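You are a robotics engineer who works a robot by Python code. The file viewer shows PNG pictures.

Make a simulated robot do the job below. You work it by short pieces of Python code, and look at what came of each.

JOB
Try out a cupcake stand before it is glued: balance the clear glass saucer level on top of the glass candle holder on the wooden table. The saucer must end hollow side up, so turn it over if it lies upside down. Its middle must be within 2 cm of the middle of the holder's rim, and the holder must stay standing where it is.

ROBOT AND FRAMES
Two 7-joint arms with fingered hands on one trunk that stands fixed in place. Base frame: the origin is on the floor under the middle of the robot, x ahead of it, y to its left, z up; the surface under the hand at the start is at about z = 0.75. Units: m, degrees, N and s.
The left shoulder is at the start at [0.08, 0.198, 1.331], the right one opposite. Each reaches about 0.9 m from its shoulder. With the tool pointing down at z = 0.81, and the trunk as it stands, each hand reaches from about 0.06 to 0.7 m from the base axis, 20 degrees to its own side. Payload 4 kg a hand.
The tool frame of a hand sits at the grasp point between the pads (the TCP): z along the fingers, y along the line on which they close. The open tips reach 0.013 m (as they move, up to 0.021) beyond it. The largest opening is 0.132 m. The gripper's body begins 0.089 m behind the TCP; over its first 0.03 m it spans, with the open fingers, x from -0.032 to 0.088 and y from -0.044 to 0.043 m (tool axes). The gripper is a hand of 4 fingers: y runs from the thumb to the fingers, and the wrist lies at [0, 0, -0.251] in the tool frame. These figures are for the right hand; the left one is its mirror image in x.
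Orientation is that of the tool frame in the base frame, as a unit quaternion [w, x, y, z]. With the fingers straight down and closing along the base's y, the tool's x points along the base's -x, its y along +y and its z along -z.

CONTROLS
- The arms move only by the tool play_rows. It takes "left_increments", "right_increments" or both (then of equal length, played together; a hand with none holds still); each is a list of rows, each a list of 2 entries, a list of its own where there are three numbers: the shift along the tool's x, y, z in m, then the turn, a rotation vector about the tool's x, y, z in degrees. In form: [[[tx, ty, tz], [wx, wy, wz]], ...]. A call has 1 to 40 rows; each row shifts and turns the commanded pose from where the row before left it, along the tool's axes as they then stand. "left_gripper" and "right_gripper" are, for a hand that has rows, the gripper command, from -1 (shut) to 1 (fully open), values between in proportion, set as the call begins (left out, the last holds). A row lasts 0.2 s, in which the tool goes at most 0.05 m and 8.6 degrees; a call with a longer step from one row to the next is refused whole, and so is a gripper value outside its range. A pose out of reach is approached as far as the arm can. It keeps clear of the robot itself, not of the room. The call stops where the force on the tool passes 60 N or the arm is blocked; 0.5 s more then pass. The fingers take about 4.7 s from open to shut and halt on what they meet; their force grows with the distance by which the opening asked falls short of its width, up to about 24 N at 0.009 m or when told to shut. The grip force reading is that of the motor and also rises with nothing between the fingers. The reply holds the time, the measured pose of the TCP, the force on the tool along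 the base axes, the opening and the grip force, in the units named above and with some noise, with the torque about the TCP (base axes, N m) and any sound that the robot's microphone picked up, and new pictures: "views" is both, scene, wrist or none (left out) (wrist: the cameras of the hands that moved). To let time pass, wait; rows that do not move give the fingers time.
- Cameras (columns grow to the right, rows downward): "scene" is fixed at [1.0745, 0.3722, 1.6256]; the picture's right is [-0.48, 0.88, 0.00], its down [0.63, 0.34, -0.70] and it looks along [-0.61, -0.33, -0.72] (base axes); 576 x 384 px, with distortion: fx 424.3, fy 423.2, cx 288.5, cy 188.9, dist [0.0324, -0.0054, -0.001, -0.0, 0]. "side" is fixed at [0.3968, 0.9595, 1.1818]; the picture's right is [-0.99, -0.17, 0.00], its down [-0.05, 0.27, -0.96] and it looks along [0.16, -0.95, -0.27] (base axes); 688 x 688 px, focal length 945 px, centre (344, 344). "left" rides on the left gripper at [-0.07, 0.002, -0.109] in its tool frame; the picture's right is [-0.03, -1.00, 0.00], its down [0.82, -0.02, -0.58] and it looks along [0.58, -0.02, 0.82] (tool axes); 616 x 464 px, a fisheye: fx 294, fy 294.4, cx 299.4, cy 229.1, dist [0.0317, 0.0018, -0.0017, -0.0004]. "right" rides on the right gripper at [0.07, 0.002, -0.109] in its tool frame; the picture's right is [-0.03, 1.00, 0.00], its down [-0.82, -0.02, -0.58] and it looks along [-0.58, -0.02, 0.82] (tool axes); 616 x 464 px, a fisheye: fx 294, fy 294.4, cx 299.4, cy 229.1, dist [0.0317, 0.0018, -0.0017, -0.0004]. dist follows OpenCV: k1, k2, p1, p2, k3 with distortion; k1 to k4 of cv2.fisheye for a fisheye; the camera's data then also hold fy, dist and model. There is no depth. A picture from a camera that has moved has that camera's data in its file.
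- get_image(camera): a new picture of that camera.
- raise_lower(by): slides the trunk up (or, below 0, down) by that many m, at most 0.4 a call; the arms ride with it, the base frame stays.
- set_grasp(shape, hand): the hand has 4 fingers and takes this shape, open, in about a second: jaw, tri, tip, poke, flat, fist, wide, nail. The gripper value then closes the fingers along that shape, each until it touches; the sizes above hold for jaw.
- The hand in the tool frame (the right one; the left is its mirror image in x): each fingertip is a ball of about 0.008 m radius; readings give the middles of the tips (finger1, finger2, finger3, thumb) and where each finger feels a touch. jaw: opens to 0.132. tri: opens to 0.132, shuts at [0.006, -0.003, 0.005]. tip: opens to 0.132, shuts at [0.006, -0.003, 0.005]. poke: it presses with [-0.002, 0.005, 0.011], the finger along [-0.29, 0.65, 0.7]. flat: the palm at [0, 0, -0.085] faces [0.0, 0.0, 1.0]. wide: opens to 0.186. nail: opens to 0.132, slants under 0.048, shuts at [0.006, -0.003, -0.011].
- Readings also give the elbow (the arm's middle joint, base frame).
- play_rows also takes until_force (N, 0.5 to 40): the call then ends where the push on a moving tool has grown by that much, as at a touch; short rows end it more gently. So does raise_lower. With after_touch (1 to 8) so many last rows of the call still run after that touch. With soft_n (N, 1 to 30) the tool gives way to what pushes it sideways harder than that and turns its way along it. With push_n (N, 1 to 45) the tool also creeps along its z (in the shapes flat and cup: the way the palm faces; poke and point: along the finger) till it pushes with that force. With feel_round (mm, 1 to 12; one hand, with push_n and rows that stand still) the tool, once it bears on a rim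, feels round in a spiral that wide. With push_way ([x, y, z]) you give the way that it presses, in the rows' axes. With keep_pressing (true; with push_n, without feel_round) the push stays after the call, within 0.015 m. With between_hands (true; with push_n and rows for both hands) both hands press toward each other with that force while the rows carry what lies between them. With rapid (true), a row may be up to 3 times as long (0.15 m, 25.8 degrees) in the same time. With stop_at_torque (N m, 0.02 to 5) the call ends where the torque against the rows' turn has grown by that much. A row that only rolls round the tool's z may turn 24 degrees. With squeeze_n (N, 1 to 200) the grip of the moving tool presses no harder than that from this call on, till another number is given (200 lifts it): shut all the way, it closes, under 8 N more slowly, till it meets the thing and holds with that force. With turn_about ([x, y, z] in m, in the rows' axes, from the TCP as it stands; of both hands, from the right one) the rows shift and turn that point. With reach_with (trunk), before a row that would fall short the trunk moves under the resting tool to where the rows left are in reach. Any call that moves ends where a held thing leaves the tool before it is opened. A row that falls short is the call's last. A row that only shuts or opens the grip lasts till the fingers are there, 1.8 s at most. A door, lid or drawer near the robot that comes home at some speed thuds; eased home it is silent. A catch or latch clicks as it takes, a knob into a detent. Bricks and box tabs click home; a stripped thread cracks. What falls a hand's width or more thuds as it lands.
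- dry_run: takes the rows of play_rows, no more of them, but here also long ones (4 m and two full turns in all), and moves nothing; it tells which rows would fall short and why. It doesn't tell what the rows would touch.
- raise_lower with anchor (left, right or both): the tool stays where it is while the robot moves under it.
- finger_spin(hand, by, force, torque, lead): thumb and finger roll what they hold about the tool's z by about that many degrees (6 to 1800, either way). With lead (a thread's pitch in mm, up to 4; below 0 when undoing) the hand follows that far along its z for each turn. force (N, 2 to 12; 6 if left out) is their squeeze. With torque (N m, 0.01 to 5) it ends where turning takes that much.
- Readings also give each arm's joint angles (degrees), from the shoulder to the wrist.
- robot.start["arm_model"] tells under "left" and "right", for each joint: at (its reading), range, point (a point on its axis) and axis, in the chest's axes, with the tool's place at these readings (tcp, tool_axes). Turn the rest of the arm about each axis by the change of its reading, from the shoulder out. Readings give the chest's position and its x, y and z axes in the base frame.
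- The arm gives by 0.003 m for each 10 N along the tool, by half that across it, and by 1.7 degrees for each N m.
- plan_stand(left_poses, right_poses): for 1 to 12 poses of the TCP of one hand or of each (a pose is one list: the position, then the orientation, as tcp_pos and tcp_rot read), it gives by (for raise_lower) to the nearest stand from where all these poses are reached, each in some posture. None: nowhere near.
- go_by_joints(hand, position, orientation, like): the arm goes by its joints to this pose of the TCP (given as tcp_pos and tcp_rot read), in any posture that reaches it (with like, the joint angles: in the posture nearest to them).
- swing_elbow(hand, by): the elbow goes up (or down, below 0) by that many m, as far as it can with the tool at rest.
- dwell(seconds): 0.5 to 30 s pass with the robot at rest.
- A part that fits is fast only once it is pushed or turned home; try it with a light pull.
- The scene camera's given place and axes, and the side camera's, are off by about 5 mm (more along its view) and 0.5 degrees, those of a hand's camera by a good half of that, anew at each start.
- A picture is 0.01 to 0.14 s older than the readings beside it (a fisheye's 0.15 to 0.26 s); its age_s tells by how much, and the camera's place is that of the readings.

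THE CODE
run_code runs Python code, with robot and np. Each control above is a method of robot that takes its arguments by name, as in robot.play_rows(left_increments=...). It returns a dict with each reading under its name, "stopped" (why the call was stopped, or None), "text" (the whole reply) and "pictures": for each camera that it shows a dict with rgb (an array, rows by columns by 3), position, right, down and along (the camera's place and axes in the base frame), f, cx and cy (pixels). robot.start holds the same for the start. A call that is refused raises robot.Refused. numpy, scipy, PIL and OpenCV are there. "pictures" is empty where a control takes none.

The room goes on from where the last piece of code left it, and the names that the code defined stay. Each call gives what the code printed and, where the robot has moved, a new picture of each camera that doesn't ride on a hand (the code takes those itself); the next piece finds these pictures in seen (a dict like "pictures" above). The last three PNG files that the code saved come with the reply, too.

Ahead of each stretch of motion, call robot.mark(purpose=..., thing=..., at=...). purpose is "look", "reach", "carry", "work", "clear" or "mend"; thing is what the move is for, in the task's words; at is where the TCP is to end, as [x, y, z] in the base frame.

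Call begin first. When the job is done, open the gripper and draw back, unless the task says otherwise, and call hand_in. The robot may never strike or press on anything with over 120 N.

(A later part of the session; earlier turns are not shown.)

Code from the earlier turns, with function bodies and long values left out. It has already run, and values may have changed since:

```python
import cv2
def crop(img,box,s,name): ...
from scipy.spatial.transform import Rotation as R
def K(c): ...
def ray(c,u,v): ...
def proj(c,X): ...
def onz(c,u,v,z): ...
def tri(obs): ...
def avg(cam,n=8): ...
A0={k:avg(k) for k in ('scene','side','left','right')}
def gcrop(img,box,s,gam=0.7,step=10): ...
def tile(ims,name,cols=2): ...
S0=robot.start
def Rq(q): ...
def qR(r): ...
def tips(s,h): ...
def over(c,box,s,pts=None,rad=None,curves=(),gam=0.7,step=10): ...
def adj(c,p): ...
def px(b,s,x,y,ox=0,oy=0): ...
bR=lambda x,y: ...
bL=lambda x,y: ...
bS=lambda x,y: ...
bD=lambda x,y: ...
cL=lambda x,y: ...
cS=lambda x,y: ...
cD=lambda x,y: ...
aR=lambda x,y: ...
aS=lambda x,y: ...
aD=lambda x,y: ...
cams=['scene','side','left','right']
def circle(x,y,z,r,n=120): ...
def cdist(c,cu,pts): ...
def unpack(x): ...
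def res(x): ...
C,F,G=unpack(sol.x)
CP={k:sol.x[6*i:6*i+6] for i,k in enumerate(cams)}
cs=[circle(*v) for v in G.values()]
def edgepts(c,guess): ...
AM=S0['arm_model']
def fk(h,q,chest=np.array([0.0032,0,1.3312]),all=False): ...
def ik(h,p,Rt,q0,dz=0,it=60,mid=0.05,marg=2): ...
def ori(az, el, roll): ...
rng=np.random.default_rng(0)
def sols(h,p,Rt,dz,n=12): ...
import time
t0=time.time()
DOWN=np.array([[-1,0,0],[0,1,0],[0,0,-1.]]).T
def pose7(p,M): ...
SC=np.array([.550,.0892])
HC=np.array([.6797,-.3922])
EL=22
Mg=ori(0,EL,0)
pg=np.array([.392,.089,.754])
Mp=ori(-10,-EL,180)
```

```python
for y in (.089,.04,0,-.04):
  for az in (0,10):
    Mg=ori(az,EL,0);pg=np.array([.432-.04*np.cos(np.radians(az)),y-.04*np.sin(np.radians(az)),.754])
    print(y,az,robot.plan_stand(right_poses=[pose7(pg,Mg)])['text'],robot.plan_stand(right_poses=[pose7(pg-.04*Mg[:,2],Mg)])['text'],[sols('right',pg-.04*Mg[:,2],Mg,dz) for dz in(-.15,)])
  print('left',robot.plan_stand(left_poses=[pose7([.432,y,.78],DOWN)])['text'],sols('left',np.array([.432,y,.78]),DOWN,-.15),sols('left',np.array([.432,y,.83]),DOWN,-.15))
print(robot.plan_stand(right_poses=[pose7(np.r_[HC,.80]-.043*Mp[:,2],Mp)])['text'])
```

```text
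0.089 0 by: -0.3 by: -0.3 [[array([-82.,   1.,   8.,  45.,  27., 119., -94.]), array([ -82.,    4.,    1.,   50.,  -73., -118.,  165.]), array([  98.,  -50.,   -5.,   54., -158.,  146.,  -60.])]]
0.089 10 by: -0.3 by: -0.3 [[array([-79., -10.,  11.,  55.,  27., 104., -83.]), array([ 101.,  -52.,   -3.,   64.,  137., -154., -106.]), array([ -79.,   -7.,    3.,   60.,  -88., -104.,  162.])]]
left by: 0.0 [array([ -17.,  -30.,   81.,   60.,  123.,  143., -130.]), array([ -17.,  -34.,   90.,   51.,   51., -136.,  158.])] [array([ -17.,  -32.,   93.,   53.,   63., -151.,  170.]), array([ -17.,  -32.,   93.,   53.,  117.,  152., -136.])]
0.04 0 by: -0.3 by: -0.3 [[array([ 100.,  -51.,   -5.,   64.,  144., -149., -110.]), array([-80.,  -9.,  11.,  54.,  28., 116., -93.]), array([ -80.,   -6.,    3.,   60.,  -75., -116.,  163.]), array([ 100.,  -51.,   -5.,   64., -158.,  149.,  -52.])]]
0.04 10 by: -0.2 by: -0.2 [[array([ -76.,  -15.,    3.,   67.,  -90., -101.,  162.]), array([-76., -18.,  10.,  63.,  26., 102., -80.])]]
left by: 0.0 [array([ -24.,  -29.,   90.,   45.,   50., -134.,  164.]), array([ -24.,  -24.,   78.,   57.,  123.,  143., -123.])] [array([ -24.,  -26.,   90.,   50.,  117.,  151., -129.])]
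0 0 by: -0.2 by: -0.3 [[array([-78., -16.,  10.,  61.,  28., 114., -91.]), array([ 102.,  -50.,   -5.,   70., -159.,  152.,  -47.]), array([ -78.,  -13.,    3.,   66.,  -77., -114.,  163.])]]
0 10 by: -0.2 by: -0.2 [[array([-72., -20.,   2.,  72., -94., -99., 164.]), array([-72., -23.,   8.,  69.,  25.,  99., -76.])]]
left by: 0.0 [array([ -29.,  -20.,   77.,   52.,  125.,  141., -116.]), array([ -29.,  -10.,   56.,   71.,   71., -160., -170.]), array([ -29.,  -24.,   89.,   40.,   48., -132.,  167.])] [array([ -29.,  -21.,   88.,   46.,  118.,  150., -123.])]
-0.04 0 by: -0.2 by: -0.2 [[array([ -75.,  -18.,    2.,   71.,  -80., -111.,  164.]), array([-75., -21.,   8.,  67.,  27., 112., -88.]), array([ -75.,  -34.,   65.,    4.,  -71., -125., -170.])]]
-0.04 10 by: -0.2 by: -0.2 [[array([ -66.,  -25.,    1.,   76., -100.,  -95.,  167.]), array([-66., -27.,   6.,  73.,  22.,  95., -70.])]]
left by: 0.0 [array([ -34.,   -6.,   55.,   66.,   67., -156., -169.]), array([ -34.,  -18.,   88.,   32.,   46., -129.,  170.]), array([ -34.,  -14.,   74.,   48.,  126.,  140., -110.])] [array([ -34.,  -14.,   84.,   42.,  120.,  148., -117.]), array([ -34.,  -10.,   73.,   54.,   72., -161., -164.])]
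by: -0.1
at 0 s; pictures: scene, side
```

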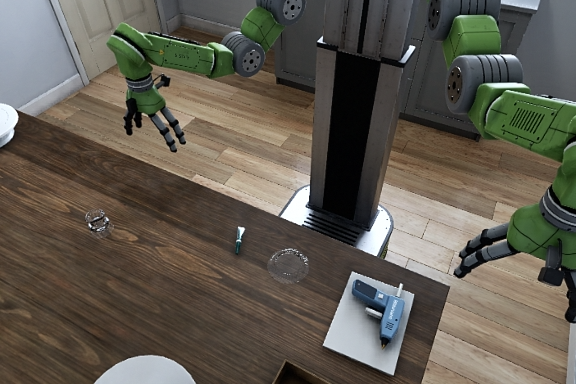

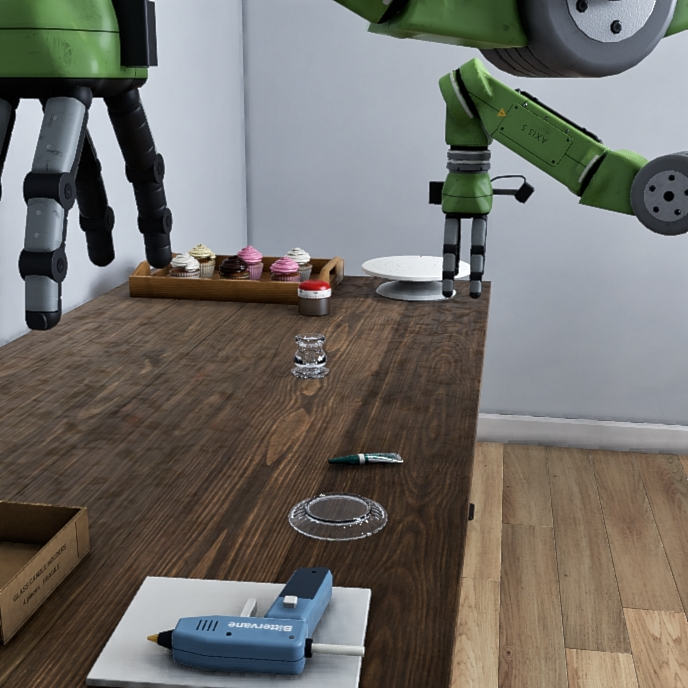

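```python
def cur(s,h): return np.array(s[h+'_tcp_pos']),Rq(s[h+'_tcp_rot']).as_matrix()
def torows(p0,M0,poses):
    rows=[]
    for p,M in poses:
        rows.append([[float(v) for v in M0.T@(p-p0)],[float(v) for v in R.from_matrix(M0.T@M).as_rotvec(degrees=True)]]);p0,M0=p,M
    return rows
def ease(n,a=.25):
    t=np.arange(1,n+1)/n;v=1/(1-a)
    return np.where(t<a,v*t*t/(2*a),np.where(t>1-a,1-v*(1-t)**2/(2*a),v*(t-a/2)))
def bez(P,t):
    P=[np.array(p,float) for p in P]
    while len(P)>1: P=[(1-t)*a+t*b for a,b in zip(P[:-1],P[1:])]
    return P[0]
def slerp(M0,M1,t): return M0@R.from_rotvec(t*R.from_matrix(M0.T@M1).as_rotvec()).as_matrix()
def path(P,M0,M1,n): return [(bez(P,t),slerp(M0,M1,t)) for t in ease(n)]
def mx(rows): a=np.array(rows);return np.linalg.norm(a[:,0],axis=1).max(),np.linalg.norm(a[:,1],axis=1).max()
def RZ(a): return R.from_euler('z',a,degrees=True).as_matrix()
pr,Mr=cur(S0,'right');pl,Ml=cur(S0,'left')
for y,az,D,roll in((.05,0,.17,0),(.05,5,.17,0),(.05,5,.17,180),(.089,5,.17,0)):
    U=np.array([0,0,D])
    Mg=ori(az,EL,roll);pg=np.array([.432-.04*np.cos(np.radians(az)),y-.04*np.sin(np.radians(az)),.754])+U;pre=pg-.045*Mg[:,2]
    Rp=path([pr,pre],Mr,Mg,12)+[(pre,Mg)]*2+[(pg,Mg)]*3
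    Lp=path([pl,np.r_[SC,.82]+U],Ml,DOWN,12)+[(np.r_[SC,.78]+U,DOWN)]+[(np.r_[.432,y,.78]+U,DOWN)]*2+[(np.r_[.46,y+.02,.83]+U,DOWN),(np.r_[.55,.36,.87]+U,DOWN)]
    pp=np.r_[HC,.85]-.043*ori(0,-EL,0)[:,2]+U
    for t in np.linspace(0,1,11)[1:]:
        Rp.append((bez([pg,pg+[-.01,0,.14],pp+[-.1,.1,.05],pp],t),ori(az*(1-t),EL*(1-2*t),roll+(180 if roll==0 else -180)*t)));Lp.append(Lp[-1])
    r=robot.dry_run(left_increments=torows(pl,Ml,Lp),right_increments=torows(pr,Mr,Rp))
    print(y,az,D,roll,r['text'],[k for k in r])
    q=S0['right_joint angles']
    for p,M in Rp[1::2]:
        q,e=ik('right',p,M,q,mid=.02);print('   ',q.round(),round(e,4))
```

```text
0.05 0 0.17 0 left hand would fall short: row 4, 5, 6, 7, 8, 9, 10, 11, 12, 13, 14, 15, 16, 17, 18, 19, 20, 21, 22, 23, 24, 25, 26, 27 (row 4: joint 6, 7 at its end (1 is at the shoulder); short by 0.033 m and 0.0 degrees; another posture of the arm reaches the last pose; with reach_with the robot looks for a place from which the rows are in reach)
right hand would fall short: row 5, 6, 7, 8, 9, 10, 11, 12, 13, 14, 15, 16, 17, 18, 19, 20, 21, 22, 23, 24, 25, 26, 27 (row 5: joint 5 at its end (1 is at the shoulder); short by 0.045 m and 14.0 degrees; another posture of the arm reaches the last pose; with reach_with the robot looks for a place from which the rows are in reach)
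left fingertips at the last pose, as now bent (base frame): [[0.566, 0.434, 1.036], [0.53, 0.434, 1.036], [0.53, 0.286, 1.036], [0.566, 0.286, 1.036]]
right fingertips at the last pose, as now bent (base frame): [[0.615, -0.411, 0.966], [0.615, -0.375, 0.966], [0.67, -0.375, 1.103], [0.67, -0.411, 1.103]] ['stopped', 'text', 'left hand would fall short', 'right hand would fall short', 'left fingertips at the last pose, as now bent (base frame)', 'right fingertips at the last pose, as now bent (base frame)', 'pictures']
    [ 26. -11.  44.  87. 122. 156.   6.] 0.0
    [ 30.  -7.  -0. 130. 162. 133.  41.] 0.0046
    [-19. -33. -14. 145. 162.  48. 137.] 0.0831
    [-24. -30. -16. 139. 162.  13. 170.] 0.0936
    [-25. -17. -24. 139. 162.  -5. 168.] 0.2489
    [-29.  -9. -24. 145. 162.   8. 170.] 0.3177
    [-31.  -7. -24. 145. 162.  17. 170.] 0.312
    [-28. -19.  -4. 133. 162.   7. 170.] 0.2834
    [-28. -15. -24. 145. 162.  35. 170.] 0.2667
    [-11.  14. -24. 145. 162.  88. 170.] 0.3272
    [ 42. -12.  27. 145. 162. 162. 170.] 0.287
    [ 51.  31. -24. 145. 162. 162. 170.] 0.3328
    [ 55.  45. -24. 145. 162. 162. 170.] 0.5267
0.05 5 0.17 0 left hand would fall short: row 4, 5, 6, 7, 8, 9, 10, 11, 12, 13, 14, 15, 16, 17, 18, 19, 20, 21, 22, 23, 24, 25, 26, 27 (row 4: joint 6, 7 at its end (1 is at the shoulder); short by 0.033 m and 0.0 degrees; another posture of the arm reaches the last pose; with reach_with the robot looks for a place from which the rows are in reach)
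right hand would fall short: row 5, 6, 7, 8, 9, 10, 11, 12, 13, 14, 15, 16, 17, 18, 19, 20, 21, 22, 23, 24, 25, 26, 27 (row 5: joint 5 at its end (1 is at the shoulder); short by 0.043 m and 13.0 degrees; another posture of the arm reaches the last pose; with reach_with the robot looks for a place from which the rows are in reach)
left fingertips at the last pose, as now bent (base frame): [[0.566, 0.434, 1.036], [0.53, 0.434, 1.036], [0.53, 0.286, 1.036], [0.566, 0.286, 1.036]]
right fingertips at the last pose, as now bent (base frame): [[0.615, -0.411, 0.966], [0.615, -0.375, 0.966], [0.67, -0.375, 1.103], [0.671, -0.411, 1.103]] ['stopped', 'text', 'left hand would fall short', 'right hand would fall short', 'left fingertips at the last pose, as now bent (base frame)', 'right fingertips at the last pose, as now bent (base frame)', 'pictures']
    [ 26. -11.  45.  86. 122. 156.   6.] 0.0
    [ 30.  -8.   2. 127. 162. 135.  38.] 0.0
    [-20. -35. -15. 145. 162.  45. 139.] 0.0957
    [-25. -32. -14. 137. 162.  13. 170.] 0.0817
    [-21. -26. -14. 123. 162. -23. 170.] 0.2227
    [-22. -22. -14. 125. 162. -27. 170.] 0.2877
    [-23. -21. -14. 126. 162. -25. 170.] 0.2912
    [-23. -17. -14. 126. 162. -20. 170.] 0.2727
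    [-23. -18. -14. 131. 162. -15. 170.] 0.3185
    [-17.  -9. -14. 145. 162.  43. 170.] 0.3521
    [ 41. -10.  25. 145. 162. 162. 170.] 0.2806
    [ 48.  22. -24. 145. 162. 162. 170.] 0.3157
    [ 54.  36. -24. 145. 162. 162. 170.] 0.4815
0.05 5 0.17 180 left hand would fall short: row 4, 5, 6, 7, 8, 9, 10, 11, 12, 13, 14, 15, 16, 17, 18, 19, 20, 21, 22, 23, 24, 25, 26, 27 (row 4: joint 6, 7 at its end (1 is at the shoulder); short by 0.033 m and 0.0 degrees; another posture of the arm reaches the last pose; with reach_with the robot looks for a place from which the rows are in reach)
right hand would fall short: row 23, 24, 25, 26, 27 (row 23: joint 2, 5 at its end (1 is at the shoulder); short by 0.018 m and 5.0 degrees; another posture of the arm reaches the last pose; with reach_with the robot looks for a place from which the rows are in reach)
left fingertips at the last pose, as now bent (base frame): [[0.566, 0.434, 1.036], [0.53, 0.434, 1.036], [0.53, 0.286, 1.036], [0.566, 0.286, 1.036]]
right fingertips at the last pose, as now bent (base frame): [[0.67, -0.375, 1.103], [0.67, -0.411, 1.103], [0.615, -0.411, 0.966], [0.615, -0.375, 0.966]] ['stopped', 'text', 'left hand would fall short', 'right hand would fall short', 'left fingertips at the last pose, as now bent (base frame)', 'right fingertips at the last pose, as now bent (base frame)', 'pictures']
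    [ 18. -12.  38.  96. 115. 150.   4.] 0.0
    [ -6. -27.  21. 124. 123. 111.  38.] 0.0
    [-47. -34.  11. 122.  94.  96.  75.] 0.0
    [-74. -25.   6. 101.  61. 107.  84.] 0.0
    [-80. -15.   3.  78.  38. 109.  87.] 0.0
    [-80. -12.   4.  68.  29. 108.  89.] 0.0
    [-80. -13.   6.  67.  29. 108.  89.] 0.0
    [-70. -14.   8.  69.  30.  95.  95.] 0.0
    [-71. -22.  13.  83.  40.  87.  70.] 0.0
    [-58. -38.  20. 106.  60.  65.  27.] 0.0
    [-20. -55.  37. 112.  99.  21. -20.] 0.0
    [   2.  -64.   72.   88.  162.   16. -117.] 0.0435
    [  10.  -64.   93.   65.  162.   22. -159.] 0.0953
0.089 5 0.17 0 left hand would fall short: row 4, 5, 6, 7, 8, 9, 10, 11, 12, 13, 14, 15, 16, 17, 18, 19, 20, 21, 22, 23, 24, 25, 26, 27 (row 4: joint 6, 7 at its end (1 is at the shoulder); short by 0.033 m and 0.0 degrees; another posture of the arm reaches the last pose; with reach_with the robot looks for a place from which the rows are in reach)
right hand would fall short: row 5, 6, 7, 8, 9, 10, 11, 12, 13, 14, 15, 16, 17, 18, 19, 20, 21, 22, 23, 24, 25, 26, 27 (row 5: joint 5 at its end (1 is at the shoulder); short by 0.047 m and 14.0 degrees; another posture of the arm reaches the last pose; with reach_with the robot looks for a place from which the rows are in reach)
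left fingertips at the last pose, as now bent (base frame): [[0.566, 0.434, 1.036], [0.53, 0.434, 1.036], [0.53, 0.286, 1.036], [0.566, 0.286, 1.036]]
right fingertips at the last pose, as now bent (base frame): [[0.615, -0.411, 0.966], [0.615, -0.375, 0.966], [0.671, -0.375, 1.103], [0.671, -0.411, 1.103]] ['stopped', 'text', 'left hand would fall short', 'right hand would fall short', 'left fingertips at the last pose, as now bent (base frame)', 'right fingertips at the last pose, as now bent (base frame)', 'pictures']
    [ 25. -12.  45.  86. 122. 156.   6.] 0.0
    [ 28.  -1. -12. 135. 162. 134.  41.] 0.0001
    [-22. -43.   6. 135. 162.  49. 138.] 0.0854
    [-28. -38.   3. 129. 162.  15. 170.] 0.0962
    [-28. -30.   3. 121. 162.  -7. 170.] 0.2338
    [-31. -24.   3. 125. 162.  -5. 170.] 0.3048
    [-33. -23.   3. 127. 162.  -3. 170.] 0.3193
    [-32. -20.   3. 126. 162.  -2. 170.] 0.3024
    [-41. -10.   3. 135. 143.  34. 170.] 0.3457
    [-10. -18.  19. 145. 162. 100. 170.] 0.2922
    [ 40. -11.  26. 145. 162. 162. 170.] 0.2881
    [ 50.  32. -24. 145. 162. 162. 170.] 0.3317
    [ 55.  45. -24. 145. 162. 162. 170.] 0.5262
at 0 s; pictures: scene, side
```

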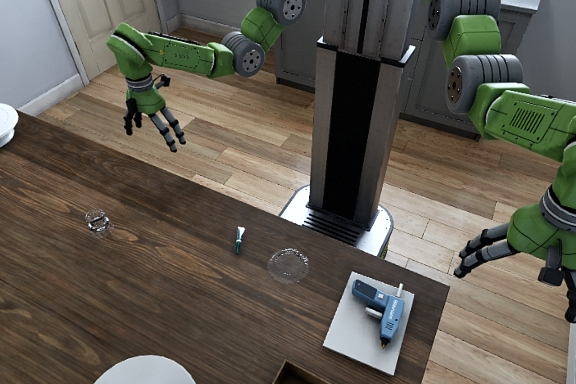

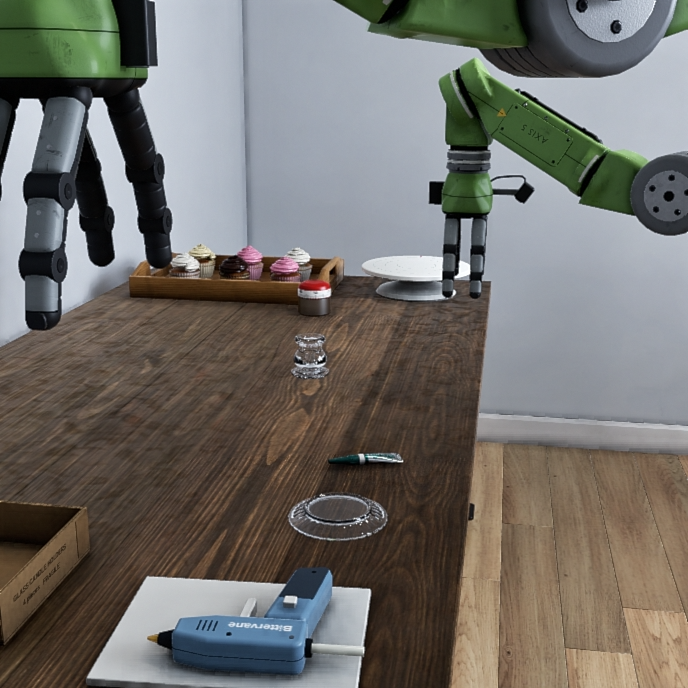

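```python
D=.17;U=np.array([0,0,D]);YE=.05;AZ=3
ML=RZ(-90)@DOWN
Mg=ori(AZ,EL,180);pg=np.array([.432-.04*np.cos(np.radians(AZ)),YE-.04*np.sin(np.radians(AZ)),.754])+U;pre=pg-.045*Mg[:,2]
Rp=path([pr,(pr+pre)/2+[.04,0,0],pre],Mr,Mg,12)+[(pre,Mg)]*2+[(pg,Mg)]*3
Lp=path([pl,np.r_[SC,.815]+U],Ml,ML,12)+[(np.r_[SC,.775]+U,ML)]+[(np.r_[.436,YE,.775]+U,ML)]*2+[(np.r_[.46,YE+.02,.82]+U,ML),(np.r_[.39,.46,.84]+U,RZ(40)@ML)]
Mp=ori(10,-EL,0);pp=np.r_[HC,.84]-.043*Mp[:,2]+U
for t in np.linspace(0,1,15)[1:]:
    Rp.append((bez([pg,pg+[0,0,.15],pp+[-.16,.04,.05],pp],t),ori(AZ+(10-AZ)*t,EL*(1-2*t**2),180-180*t)));Lp.append(Lp[-1])
r=robot.dry_run(left_increments=torows(pl,Ml,Lp),right_increments=torows(pr,Mr,Rp));print(r['text'])
for h,PP in(('right',Rp),('left',Lp[:17])):
    q=S0[h+'_joint angles']
    for p,M in PP:
        q,e=ik(h,p,M,q,mid=.02);pts=fk(h,q,all=True)[2];print('   ',q.round(),round(e,4),'elbow',pts[3]-U,'wrist',pts[5]-U,'tcp',p-U)
```

```text
right hand would fall short: row 25, 26, 27, 28, 29, 30, 31 (row 25: the arm would meet the robot's body; short by 0.034 m and 9.0 degrees; another posture of the arm reaches the last pose; with reach_with the robot looks for a place from which the rows are in reach)
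left fingertips at the last pose, as now bent (base frame): [[0.456, 0.494, 1.006], [0.433, 0.521, 1.006], [0.32, 0.426, 1.006], [0.343, 0.399, 1.006]]
right fingertips at the last pose, as now bent (base frame): [[0.667, -0.377, 1.093], [0.674, -0.412, 1.093], [0.619, -0.422, 0.956], [0.613, -0.386, 0.956]]
    [ 22.  -9.  48.  79. 113. 155.   0.] 0.0 elbow [ 0.1771 -0.2388  0.8865] wrist [ 0.4427 -0.3486  0.9952] tcp [ 0.4499 -0.3553  0.7441]
    [ 18. -15.  46.  88. 119. 144.   9.] 0.0 elbow [ 0.1487 -0.2205  0.8739] wrist [ 0.419  -0.3067  0.9919] tcp [ 0.4484 -0.3326  0.7437]
    [  8. -22.  39. 104. 124. 129.  22.] 0.0 elbow [ 0.0985 -0.2011  0.8555] wrist [ 0.377  -0.2408  0.9789] tcp [ 0.4448 -0.2948  0.743 ]
    [ -7. -29.  30. 116. 123. 110.  39.] 0.0 elbow [ 0.0381 -0.2032  0.8469] wrist [ 0.325  -0.1697  0.9518] tcp [ 0.4386 -0.2494  0.7422]
    [-25. -33.  22. 119. 113.  97.  58.] 0.0 elbow [ 0.0012 -0.2343  0.8485] wrist [ 0.2741 -0.1089  0.9137] tcp [ 0.4305 -0.204   0.7415]
    [-43. -33.  17. 116.  96.  94.  73.] 0.0 elbow [ 0.0037 -0.2695  0.8491] wrist [ 0.2272 -0.0594  0.8672] tcp [ 0.4203 -0.1586  0.7407]
    [-59. -30.  12. 109.  78.  99.  81.] 0.0 elbow [ 0.028  -0.283   0.8443] wrist [ 0.1868 -0.0216  0.8154] tcp [ 0.4083 -0.1132  0.7399]
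    [-70. -24.   9.  98.  62. 104.  84.] 0.0 elbow [ 0.0513 -0.2742  0.8371] wrist [0.1548 0.0052 0.7618] tcp [ 0.3942 -0.0678  0.7391]
    [-76. -19.   6.  86.  48. 108.  86.] 0.0 elbow [ 0.0664 -0.2526  0.8307] wrist [0.1324 0.0221 0.71  ] tcp [ 0.3782 -0.0224  0.7383]
    [-80. -14.   5.  75.  38. 110.  86.] 0.0 elbow [ 0.0736 -0.23    0.8271] wrist [0.1215 0.0301 0.6706] tcp [0.3633 0.0155 0.7377]
    [-80. -12.   6.  68.  31. 110.  86.] 0.0 elbow [ 0.0766 -0.2151  0.8261] wrist [0.1183 0.0328 0.6495] tcp [0.3537 0.0382 0.7373]
    [-81. -11.   7.  65.  29. 111.  86.] 0.0 elbow [ 0.0775 -0.2098  0.8263] wrist [0.1177 0.0335 0.643 ] tcp [0.3504 0.0457 0.7371]
    [-81. -12.   8.  64.  29. 111.  86.] 0.0 elbow [ 0.0776 -0.2095  0.8268] wrist [0.1177 0.0335 0.643 ] tcp [0.3504 0.0457 0.7371]
    [-81. -12.   8.  64.  29. 111.  86.] 0.0 elbow [ 0.0776 -0.2092  0.8271] wrist [0.1177 0.0335 0.643 ] tcp [0.3504 0.0457 0.7371]
    [-71. -13.  10.  66.  30.  98.  93.] 0.0 elbow [ 0.0762 -0.2077  0.8281] wrist [0.1594 0.0356 0.6598] tcp [0.3921 0.0479 0.754 ]
    [-71. -13.  10.  66.  30.  98.  93.] 0.0 elbow [ 0.0762 -0.2077  0.828 ] wrist [0.1594 0.0356 0.6598] tcp [0.3921 0.0479 0.754 ]
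    [-71. -13.  10.  66.  30.  98.  93.] 0.0 elbow [ 0.0762 -0.2077  0.828 ] wrist [0.1594 0.0356 0.6598] tcp [0.3921 0.0479 0.754 ]
    [-70. -18.  13.  75.  33.  93.  78.] 0.0 elbow [ 0.0682 -0.2295  0.8313] wrist [0.1605 0.0276 0.6907] tcp [0.3934 0.042  0.7839]
    [-68. -24.  14.  84.  36.  86.  64.] 0.0 elbow [ 0.0566 -0.2544  0.836 ] wrist [0.1636 0.0088 0.719 ] tcp [0.3974 0.0252 0.8095]
    [-64. -29.  14.  93.  40.  78.  53.] 0.0 elbow [ 0.0388 -0.2798  0.8432] wrist [ 0.1686 -0.0192  0.7451] tcp [ 0.4041 -0.0005  0.831 ]
    [-56. -34.  13. 102.  43.  67.  44.] 0.0 elbow [ 0.0112 -0.3001  0.8532] wrist [ 0.1758 -0.0546  0.7692] tcp [ 0.4133 -0.0337  0.8486]
    [-44. -39.  12. 110.  44.  52.  40.] 0.0 elbow [-0.029  -0.3035  0.8651] wrist [ 0.1851 -0.0958  0.7916] tcp [ 0.4251 -0.0726  0.8625]
    [-26. -42.  10. 117.  38.  32.  47.] 0.0 elbow [-0.0736 -0.2731  0.8746] wrist [ 0.1968 -0.141   0.8125] tcp [ 0.4394 -0.1154  0.8729]
    [ -4. -40.   6. 123. -14.  14.  97.] 0.0 elbow [-0.0925 -0.2112  0.8735] wrist [ 0.2111 -0.1886  0.8322] tcp [ 0.4562 -0.1606  0.8801]
    [ 14. -50.  29. 111. -78.  26. 144.] 0.0 elbow [-0.0677 -0.1605  0.8825] wrist [ 0.2283 -0.2367  0.8508] tcp [ 0.4755 -0.2064  0.8841]
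    [  27.  -50.   41.  103. -100.   40.  146.] 0.0 elbow [-0.0255 -0.1454  0.8809] wrist [ 0.2486 -0.2838  0.8687] tcp [ 0.4972 -0.2511  0.8854]
    [  34.  -45.   47.   96. -113.   50.  142.] 0.0 elbow [ 0.0174 -0.1568  0.8753] wrist [ 0.2724 -0.3279  0.886 ] tcp [ 0.5212 -0.293   0.884 ]
    [  37.  -38.   51.   88. -123.   57.  134.] 0.0 elbow [ 0.0572 -0.1814  0.8736] wrist [ 0.3001 -0.3674  0.9028] tcp [ 0.5476 -0.3305  0.8801]
    [  39.  -30.   55.   80. -132.   62.  126.] 0.0 elbow [ 0.0942 -0.2102  0.8786] wrist [ 0.3321 -0.4004  0.9192] tcp [ 0.5763 -0.3618  0.8741]
    [  38.  -22.   58.   69. -139.   66.  116.] 0.0 elbow [ 0.1295 -0.2376  0.8904] wrist [ 0.3689 -0.425   0.935 ] tcp [ 0.6073 -0.3852  0.866 ]
    [  36.  -14.   60.   58. -147.   68.  106.] 0.0 elbow [ 0.1648 -0.2605  0.9083] wrist [ 0.411  -0.4395  0.9503] tcp [ 0.6404 -0.3991  0.8561]
    [ 29.  69.  -6.  53. 110. 159. 170.] 0.0017 elbow [0.3635 0.3517 1.0598] wrist [0.617  0.4902 1.1645] tcp [0.618  0.4904 0.9127]
    [ 27.  58.  13.  46. 108. 161. 165.] 0.0 elbow [0.3581 0.338  1.0506] wrist [0.6147 0.4682 1.1584] tcp [0.6142 0.4677 0.9071]
    [ 24.  45.  32.  40. 108. 162. 159.] 0.0 elbow [0.3454 0.3141 1.0406] wrist [0.6083 0.4303 1.1492] tcp [0.6078 0.4299 0.8979]
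    [ 20.  34.  46.  37. 108. 162. 153.] 0.0 elbow [0.3302 0.2872 1.0295] wrist [0.6005 0.3848 1.1382] tcp [0.6    0.3844 0.8869]
    [ 16.  26.  54.  37. 108. 162. 147.] 0.0 elbow [0.3159 0.2623 1.0185] wrist [0.5928 0.3393 1.1271] tcp [0.5924 0.339  0.8758]
    [ 11.  19.  60.  38. 108. 161. 142.] 0.0 elbow [0.3026 0.2395 1.008 ] wrist [0.5851 0.2938 1.1161] tcp [0.5847 0.2936 0.8648]
    [  6.  14.  64.  39. 109. 160. 138.] 0.0 elbow [0.2906 0.2186 0.9985] wrist [0.5773 0.2483 1.105 ] tcp [0.5769 0.2482 0.8537]
    [  1.  10.  66.  41. 111. 159. 135.] 0.0 elbow [0.2806 0.1992 0.9896] wrist [0.5695 0.2028 1.0939] tcp [0.5693 0.2028 0.8426]
    [ -5.   8.  66.  43. 112. 157. 132.] 0.0 elbow [0.2727 0.1809 0.9813] wrist [0.5617 0.1574 1.0829] tcp [0.5615 0.1573 0.8316]
    [ -9.   7.  64.  44. 114. 155. 130.] 0.0 elbow [0.268  0.1661 0.9752] wrist [0.5553 0.1195 1.0737] tcp [0.5551 0.1195 0.8224]
    [-12.   7.  63.  45. 115. 154. 129.] 0.0 elbow [0.2659 0.1572 0.9717] wrist [0.5514 0.0968 1.0681] tcp [0.5513 0.0968 0.8168]
    [-13.   7.  63.  45. 115. 154. 128.] 0.0 elbow [0.2654 0.1542 0.9706] wrist [0.5501 0.0892 1.0663] tcp [0.55   0.0892 0.815 ]
    [-13.   8.  52.  52. 120. 147. 133.] 0.0 elbow [0.2617 0.155  0.9432] wrist [0.5501 0.0892 1.0263] tcp [0.55   0.0892 0.775 ]
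    [-22. -19.  69.  67. 111. 159. 133.] 0.0 elbow [0.1688 0.1599 0.922 ] wrist [0.4361 0.05   1.0263] tcp [0.436 0.05  0.775]
    [-22. -19.  69.  67. 111. 159. 133.] 0.0 elbow [0.1688 0.1599 0.9218] wrist [0.4361 0.05   1.0263] tcp [0.436 0.05  0.775]
    [-18. -18.  83.  53. 108. 162. 126.] 0.0 elbow [0.1876 0.1607 0.962 ] wrist [0.4601 0.07   1.0713] tcp [0.46 0.07 0.82]
    [ 40. -18.  89.  46. 108. 162. 107.] 0.0 elbow [0.171  0.2743 0.982 ] wrist [0.39   0.4601 1.0913] tcp [0.39 0.46 0.84]
at 0 s; pictures: scene, side
```

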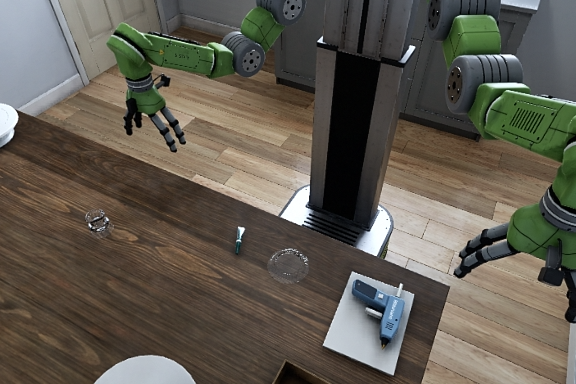

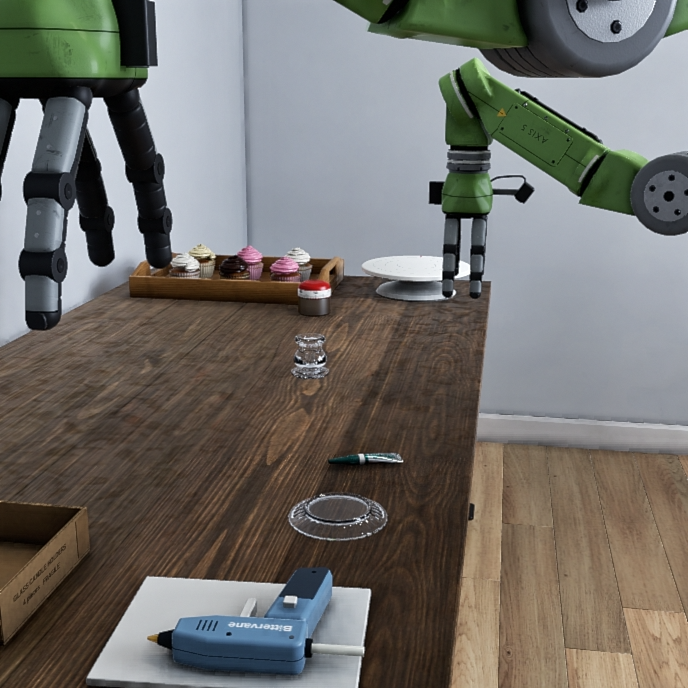

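```python
for lift,c1,c2,azp in((0,[.0,0,.15],[.02,.35,.07],5),(.12,[.12,0,.02],[0,.3,.06],5),(.12,[.12,0,.02],[0,.3,.06],0)):
    Rq_=Rp[:17];Mp=ori(azp,-EL,0);pp=np.r_[HC,.83]-.043*Mp[:,2]+U-[0,0,lift]
    for t in np.linspace(0,1,15)[1:]:
        Rq_.append((bez([pg,pg+c1,pp+c2,pp],t),ori(AZ+(azp-AZ)*t,EL*(1-2*t**2),180-180*t)))
    r=robot.dry_run(left_increments=torows(pl,Ml,Lp),right_increments=torows(pr,Mr,Rq_));print(lift,r['text'][:300])
    q=S0['right_joint angles']
    for i,(p,M) in enumerate(Rq_):
        q,e=ik('right',p,M,q,mid=.02);pts=fk('right',q,all=True)[2]
        if i>16: print('   ',q.round(),round(e,4),'elbow',pts[3]-U+[0,0,lift],'wrist',pts[5]-U+[0,0,lift],'tcp',p-U+[0,0,lift])
```

```text
0 right hand would fall short: row 29 (row 29: the arm would meet the robot's body; short by 0.058 m and 14.0 degrees; another posture of the arm reaches the last pose; with reach_with the robot looks for a place from which the rows are in reach)
left fingertips at the last pose, as now bent (base fra
    [-70. -17.  13.  74.  33.  93.  77.] 0.0 elbow [ 0.0702 -0.2238  0.8308] wrist [0.1629 0.0335 0.6908] tcp [0.396  0.0464 0.7841]
    [-68. -21.  15.  81.  37.  86.  63.] 0.0 elbow [ 0.064  -0.2357  0.8333] wrist [0.1728 0.0282 0.7195] tcp [0.4068 0.0417 0.81  ]
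    [-64. -23.  16.  87.  41.  78.  51.] 0.0 elbow [ 0.0567 -0.2439  0.8356] wrist [0.1877 0.0192 0.7461] tcp [0.4235 0.0334 0.832 ]
    [-58. -25.  17.  92.  45.  69.  38.] 0.0 elbow [ 0.0483 -0.2484  0.8375] wrist [0.2067 0.0063 0.7707] tcp [0.4447 0.0212 0.8501]
    [-51. -26.  17.  97.  51.  59.  26.] 0.0 elbow [ 0.0393 -0.2487  0.8393] wrist [ 0.2287 -0.011   0.7936] tcp [0.4693 0.0047 0.8645]
    [-44. -27.  19. 100.  58.  48.  14.] 0.0 elbow [ 0.0312 -0.2444  0.8408] wrist [ 0.2526 -0.0329  0.8148] tcp [ 0.4959 -0.0165  0.8753]
    [-35. -29.  22. 102.  68.  36.  -1.] 0.0 elbow [ 0.0257 -0.2359  0.8429] wrist [ 0.2774 -0.0599  0.8346] tcp [ 0.5235 -0.0426  0.8826]
    [-25. -31.  28. 101.  82.  24. -20.] 0.0 elbow [ 0.025  -0.2243  0.8484] wrist [ 0.3024 -0.0922  0.8531] tcp [ 0.5508 -0.0741  0.8865]
    [-15. -40.  48.  89. 100.  13. -43.] 0.0 elbow [ 0.0303 -0.2119  0.8713] wrist [ 0.3265 -0.1301  0.8704] tcp [ 0.5766 -0.1114  0.8871]
    [ -5. -54.  78.  66. 104.   1. -53.] 0.0 elbow [ 0.0453 -0.2014  0.9242] wrist [ 0.349  -0.1741  0.8867] tcp [ 0.5996 -0.1547  0.8847]
    [  5. -54.  87.  56.  68. -12. -23.] 0.0 elbow [ 0.0656 -0.1971  0.9411] wrist [ 0.3692 -0.2244  0.9019] tcp [ 0.6186 -0.2044  0.8792]
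    [ 15. -42.  75.  64.  57. -30. -16.] 0.0 elbow [ 0.0895 -0.2011  0.9149] wrist [ 0.3862 -0.2812  0.916 ] tcp [ 0.6325 -0.2609  0.8709]
    [ 25. -29.  64.  67.  59. -47. -22.] 0.0 elbow [ 0.1214 -0.2176  0.8979] wrist [ 0.3993 -0.345   0.9289] tcp [ 0.6401 -0.3245  0.8598]
    [ 34. -17.  58.  64.  63. -62. -33.] 0.0 elbow [ 0.1542 -0.248   0.8974] wrist [ 0.4079 -0.416   0.9403] tcp [ 0.64   -0.3957  0.8461]
0.12 every row is in reach
left fingertips at the last pose, as now bent (base frame): [[0.456, 0.494, 1.006], [0.433, 0.521, 1.006], [0.32, 0.426, 1.006], [0.343, 0.399, 1.006]]
right fingertips at the last pose, as now bent (base frame): [[0.669, -0.376, 0.963], [0.672, -0.412, 0.963], [0.617, -0.417, 
    [-65. -13.  11.  66.  31.  92.  85.] 0.0 elbow [ 0.0769 -0.2038  0.9485] wrist [0.1848 0.0328 0.7849] tcp [0.4178 0.0457 0.8781]
    [-60. -13.  12.  67.  31.  85.  76.] 0.0 elbow [ 0.077  -0.2025  0.9491] wrist [0.2095 0.0256 0.7914] tcp [0.4436 0.0391 0.8819]
    [-54. -14.  13.  68.  31.  77.  68.] 0.0 elbow [ 0.076  -0.2031  0.9498] wrist [0.2332 0.0138 0.7993] tcp [0.469  0.028  0.8851]
    [-48. -15.  14.  70.  32.  69.  60.] 0.0 elbow [ 0.0735 -0.2049  0.9506] wrist [ 0.2557 -0.0025  0.8084] tcp [0.4937 0.0124 0.8877]
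    [-42. -16.  15.  72.  33.  60.  52.] 0.0 elbow [ 0.0696 -0.2071  0.9515] wrist [ 0.2769 -0.0233  0.8186] tcp [ 0.5175 -0.0076  0.8895]
    [-35. -17.  16.  74.  33.  50.  44.] 0.0 elbow [ 0.0646 -0.2085  0.9525] wrist [ 0.2966 -0.0487  0.8299] tcp [ 0.54   -0.0322  0.8903]
    [-27. -19.  17.  77.  33.  40.  38.] 0.0 elbow [ 0.0596 -0.2084  0.9534] wrist [ 0.3149 -0.0787  0.8421] tcp [ 0.561  -0.0614  0.8901]
    [-19. -19.  17.  80.  30.  28.  34.] 0.0 elbow [ 0.056  -0.2063  0.9538] wrist [ 0.3318 -0.1132  0.8552] tcp [ 0.5802 -0.0951  0.8886]
    [-10. -18.  16.  83.  19.  16.  37.] 0.0 elbow [ 0.0558 -0.2024  0.9527] wrist [ 0.3472 -0.1523  0.8691] tcp [ 0.5972 -0.1335  0.8857]
    [ -1. -19.  19.  83. -34.   9.  81.] 0.0 elbow [ 0.0624 -0.1985  0.9548] wrist [ 0.3613 -0.1959  0.8834] tcp [ 0.6118 -0.1765  0.8814]
    [  9. -31.  51.  59. -72.  17. 100.] 0.0 elbow [ 0.0849 -0.1992  0.9913] wrist [ 0.3742 -0.2441  0.8981] tcp [ 0.6237 -0.2242  0.8754]
    [ 18. -32.  64.  44. -92.  26. 100.] 0.0 elbow [ 0.1107 -0.2084  1.0162] wrist [ 0.3862 -0.2969  0.9127] tcp [ 0.6325 -0.2766  0.8676]
    [  26.  -26.   68.   36. -109.   35.   96.] 0.0 elbow [ 0.1369 -0.2265  1.0284] wrist [ 0.3973 -0.3542  0.9269] tcp [ 0.6381 -0.3338  0.8579]
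    [  34.  -16.   64.   31. -123.   45.   89.] 0.0 elbow [ 0.1638 -0.2543  1.0337] wrist [ 0.4079 -0.4159  0.9403] tcp [ 0.64   -0.3957  0.8461]
0.12 every row is in reach
left fingertips at the last pose, as now bent (base frame): [[0.456, 0.494, 1.006], [0.433, 0.521, 1.006], [0.32, 0.426, 1.006], [0.343, 0.399, 1.006]]
right fingertips at the last pose, as now bent (base frame): [[0.671, -0.375, 0.963], [0.671, -0.411, 0.963], [0.615, -0.411, 
    [-66. -12.  11.  66.  31.  92.  84.] 0.0 elbow [ 0.0775 -0.2026  0.9485] wrist [0.1848 0.0343 0.7849] tcp [0.4178 0.0458 0.8781]
    [-60. -13.  12.  66.  31.  86.  75.] 0.0 elbow [ 0.0783 -0.2002  0.9491] wrist [0.2094 0.0287 0.7914] tcp [0.4436 0.0393 0.8819]
    [-55. -13.  13.  67.  32.  79.  66.] 0.0 elbow [ 0.0782 -0.2     0.9498] wrist [0.233  0.0186 0.7993] tcp [0.4689 0.0284 0.8851]
    [-49. -14.  14.  69.  33.  71.  57.] 0.0 elbow [ 0.0767 -0.2014  0.9506] wrist [0.2554 0.0041 0.8084] tcp [0.4937 0.0131 0.8877]
    [-43. -15.  15.  71.  35.  63.  48.] 0.0 elbow [ 0.0738 -0.2036  0.9515] wrist [ 0.2765 -0.0148  0.8186] tcp [ 0.5174 -0.0066  0.8895]
    [-36. -17.  17.  73.  36.  54.  39.] 0.0 elbow [ 0.0695 -0.2056  0.9525] wrist [ 0.2961 -0.0382  0.8299] tcp [ 0.54   -0.0309  0.8903]
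    [-29. -18.  18.  76.  37.  44.  31.] 0.0 elbow [ 0.0648 -0.2066  0.9536] wrist [ 0.3143 -0.0662  0.8421] tcp [ 0.5609 -0.0596  0.8901]
    [-22. -19.  19.  78.  38.  33.  23.] 0.0 elbow [ 0.0608 -0.2057  0.9546] wrist [ 0.3311 -0.0987  0.8552] tcp [ 0.5801 -0.093   0.8886]
    [-13. -20.  20.  80.  37.  21.  17.] 0.0 elbow [ 0.0593 -0.2031  0.9554] wrist [ 0.3464 -0.1358  0.869 ] tcp [ 0.5971 -0.1311  0.8857]
    [ -4. -18.  17.  85.  28.   8.  20.] 0.0 elbow [ 0.0619 -0.1997  0.9526] wrist [ 0.3604 -0.1776  0.8834] tcp [ 0.6117 -0.1738  0.8814]
    [  5.  -7.  -2.  97.  60.  -8. -18.] 0.0 elbow [ 0.0705 -0.1976  0.9432] wrist [ 0.3733 -0.224   0.898 ] tcp [ 0.6236 -0.2212  0.8754]
    [ 14.  -7.   5.  93.  58. -21. -23.] 0.0 elbow [ 0.0889 -0.2008  0.9455] wrist [ 0.3852 -0.2752  0.9127] tcp [ 0.6324 -0.2734  0.8676]
    [ 23.  -4.   8.  89.  59. -34. -31.] 0.0 elbow [ 0.1136 -0.2127  0.9488] wrist [ 0.3963 -0.3313  0.9269] tcp [ 0.6379 -0.3304  0.8579]
    [ 31.   2.  10.  82.  60. -46. -41.] 0.0 elbow [ 0.1428 -0.2359  0.9559] wrist [ 0.4068 -0.3922  0.9403] tcp [ 0.6398 -0.3922  0.8461]
at 0 s; pictures: scene, side
```

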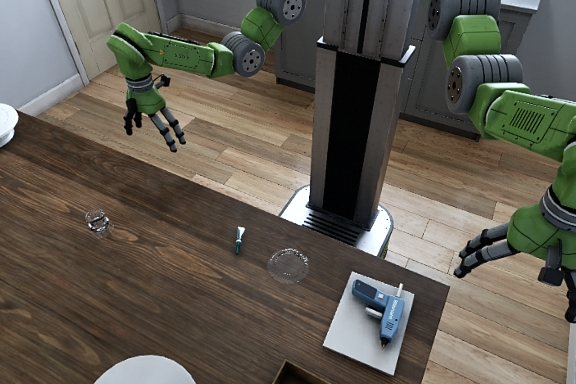

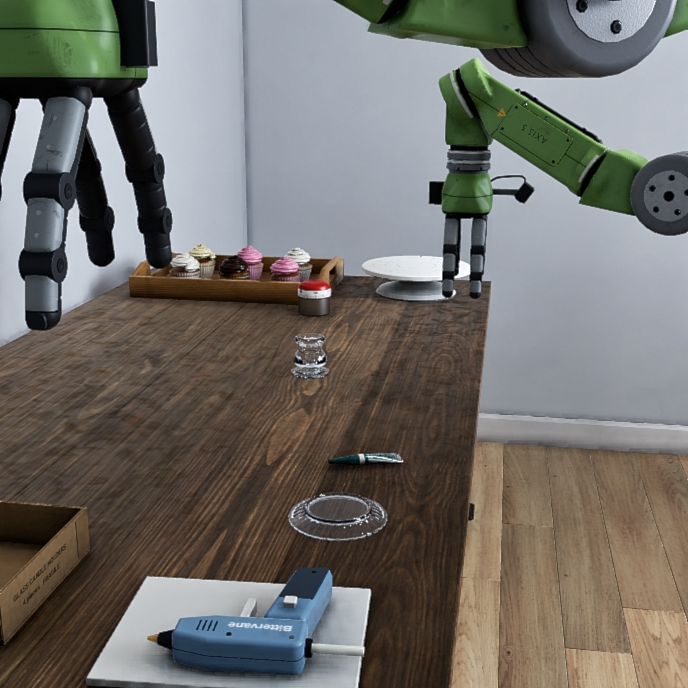

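```python
N=24
Lr=torows(pl,Ml,path([pl,np.r_[SC+[.004,0],.815]+U],Ml,ML,N))
Rr=torows(pr,Mr,path([pr,(pr+pre)/2+[.05,0,0],pre],Mr,Mg,N))
print(mx(Lr),mx(Rr))
r=robot.dry_run(left_increments=Lr,right_increments=Rr);print(r['text'])
if 'every row' in r['text']:
    robot.mark(purpose='reach',thing='clear glass saucer',at=[.554,.089,.815])
    s=robot.play_rows(left_increments=Lr,right_increments=Rr,left_gripper=-.97,right_gripper=-.667,views='wrist')
    print(s['text'])
    tile([gcrop(s['pictures'][k]['rgb'],(0,0,616,464),1,step=50) for k in('left','right')],'a.png')
```

```text
(np.float64(0.023653998957188404), np.float64(5.006372549060635)) (np.float64(0.02440341990467929), np.float64(7.484560032465386))
every row is in reach
left fingertips at the last pose, as now bent (base frame): [[0.625, 0.071, 0.981], [0.625, 0.107, 0.981], [0.477, 0.107, 0.981], [0.477, 0.071, 0.981]]
right fingertips at the last pose, as now bent (base frame): [[0.382, 0.028, 0.841], [0.38, 0.064, 0.841], [0.324, 0.062, 0.978], [0.326, 0.026, 0.978]]
t: 5.8
left_tcp_pos: [0.5539, 0.0894, 0.9836]
left_tcp_rot: [0.0, 0.709, 0.705, 0.003]
left_force: [0.8, 0.1, 0.8]
left_ft_torque: [0.01, 0.0, 0.0]
left_grip_width: 0.0
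left_gripper_force: 3.0
left_shape: jaw
left_fingertips: [[-0.0175, 0.0059, 0.0045], [0.0185, 0.0058, 0.0054], [0.0173, -0.0059, 0.0046], [-0.0175, -0.0057, 0.0051]]
left_joint angles: [-13.1, 43.8, -27.6, 102.6, 104.3, 165.2, 117.3]
left_elbow: [0.2702, 0.1517, 1.1207]
right_tcp_pos: [0.3488, 0.0454, 0.9074]
right_tcp_rot: [0.6, -0.413, 0.385, -0.567]
right_force: [-0.2, -0.5, 0.1]
right_ft_torque: [-0.01, 0.01, 0.02]
right_grip_width: 0.0224
right_gripper_force: 0.0
right_shape: jaw
right_fingertips: [[0.0182, 0.0181, 0.0046], [-0.0186, 0.0188, 0.0045], [-0.0181, -0.0195, 0.0054], [0.0186, -0.0193, 0.005]]
right_joint angles: [-81.6, 6.3, -12.1, 51.5, 26.0, 119.4, 94.3]
right_elbow: [0.0836, -0.1602, 1.0558]
left joints allow a turn about the tool's z of: [0.0, 0.0]
right joints allow a turn about the tool's z of: [70.0, -260.0]
trunk travel left (down, up): [-0.802, 0.038]
chest position: [0.0029, 0.0002, 1.3931]
chest axes: [[1.0, 0.0, -0.0018], [0.0, 1.0, -0.0003], [0.0018, 0.0003, 1.0]]
at 6 s; pictures: scene, side, a.png
```

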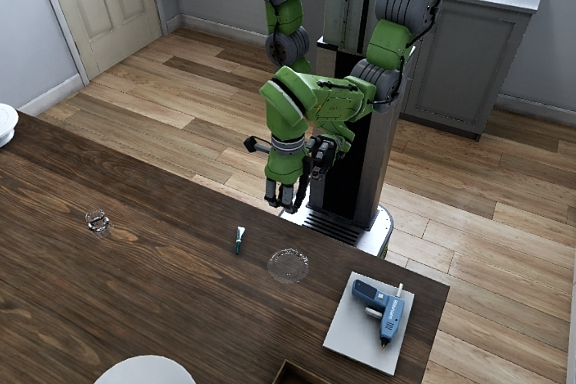

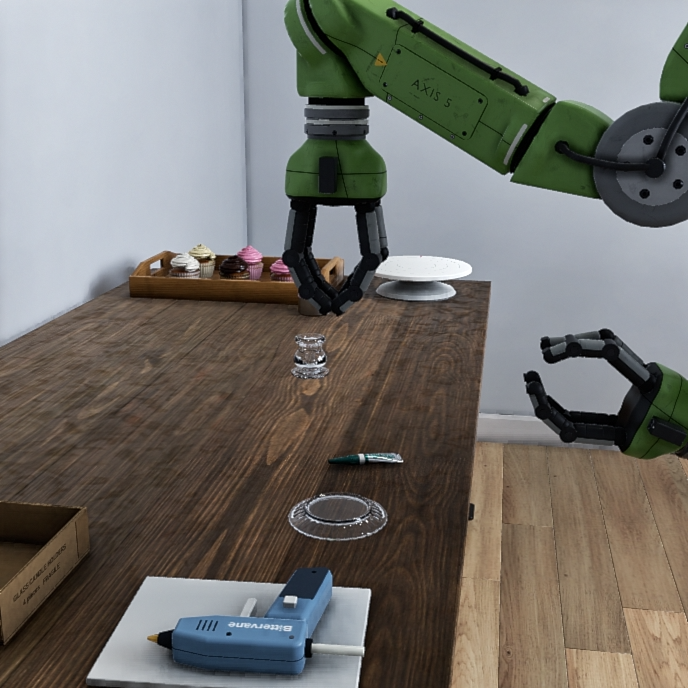

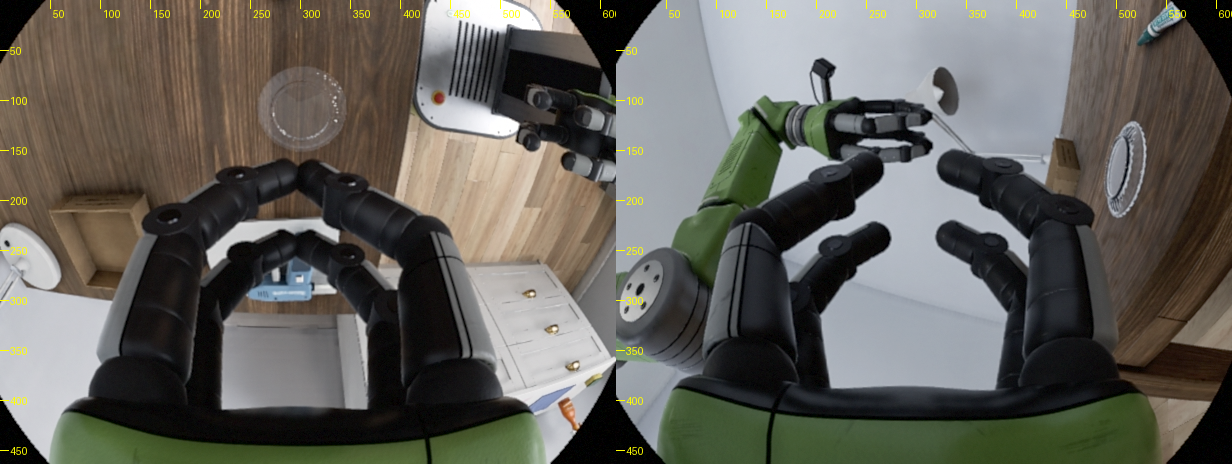

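```python
def look(names=cams,n=5): return {k:adj(avg(k,n),CP[k]) for k in names}
V1=look();s1=s
edge=np.array([[.421,y,.75] for y in np.linspace(-.2,.3,30)])
tile([over(V1['left'],(240,50,440,170),5,curves=cs[:2]+[edge]),over(V1['right'],(440,110,560,230),5,curves=cs[:2]+[edge]),over(V1['side'],(510,320,688,460),5,tips(s,'right'),.008),over(V1['side'],(275,220,395,330),6,tips(s,'left'),.008)],'a.png')
pl,Ml=cur(s,'left');pr,Mr=cur(s,'right')
Lp=[(np.r_[SC+[.004,0],.775]+U,ML)]+[(np.r_[(SC+[.004,0])*(1-t)+t*np.array([.436,YE]),.775]+U,ML) for t in(.25,.5,.75,1,1)]+[(np.r_[.46,YE+.02,.82]+U,ML),(np.r_[.39,.46,.84]+U,RZ(40)@ML)]
Rp=[(pre,Mg)]*5+[(pg,Mg)]*3
print(robot.dry_run(left_increments=torows(pl,Ml,Lp),right_increments=torows(pr,Mr,Rp))['text'])
```

```text
left hand would fall short: row 4, 5, 6, 7, 8 (row 4: joint 3, 6 at its end (1 is at the shoulder); short by 0.019 m and 0.0 degrees; another posture of the arm reaches the last pose; with reach_with the robot looks for a place from which the rows are in reach)
left fingertips at the last pose, as now bent (base frame): [[0.403, 0.449, 1.007], [0.379, 0.477, 1.007], [0.37, 0.469, 1.007], [0.393, 0.442, 1.007]]
right fingertips at the last pose, as now bent (base frame): [[0.404, 0.029, 0.91], [0.403, 0.065, 0.909], [0.388, 0.065, 0.944], [0.39, 0.029, 0.944]]
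at 6 s; pictures: scene, side, a.png
```

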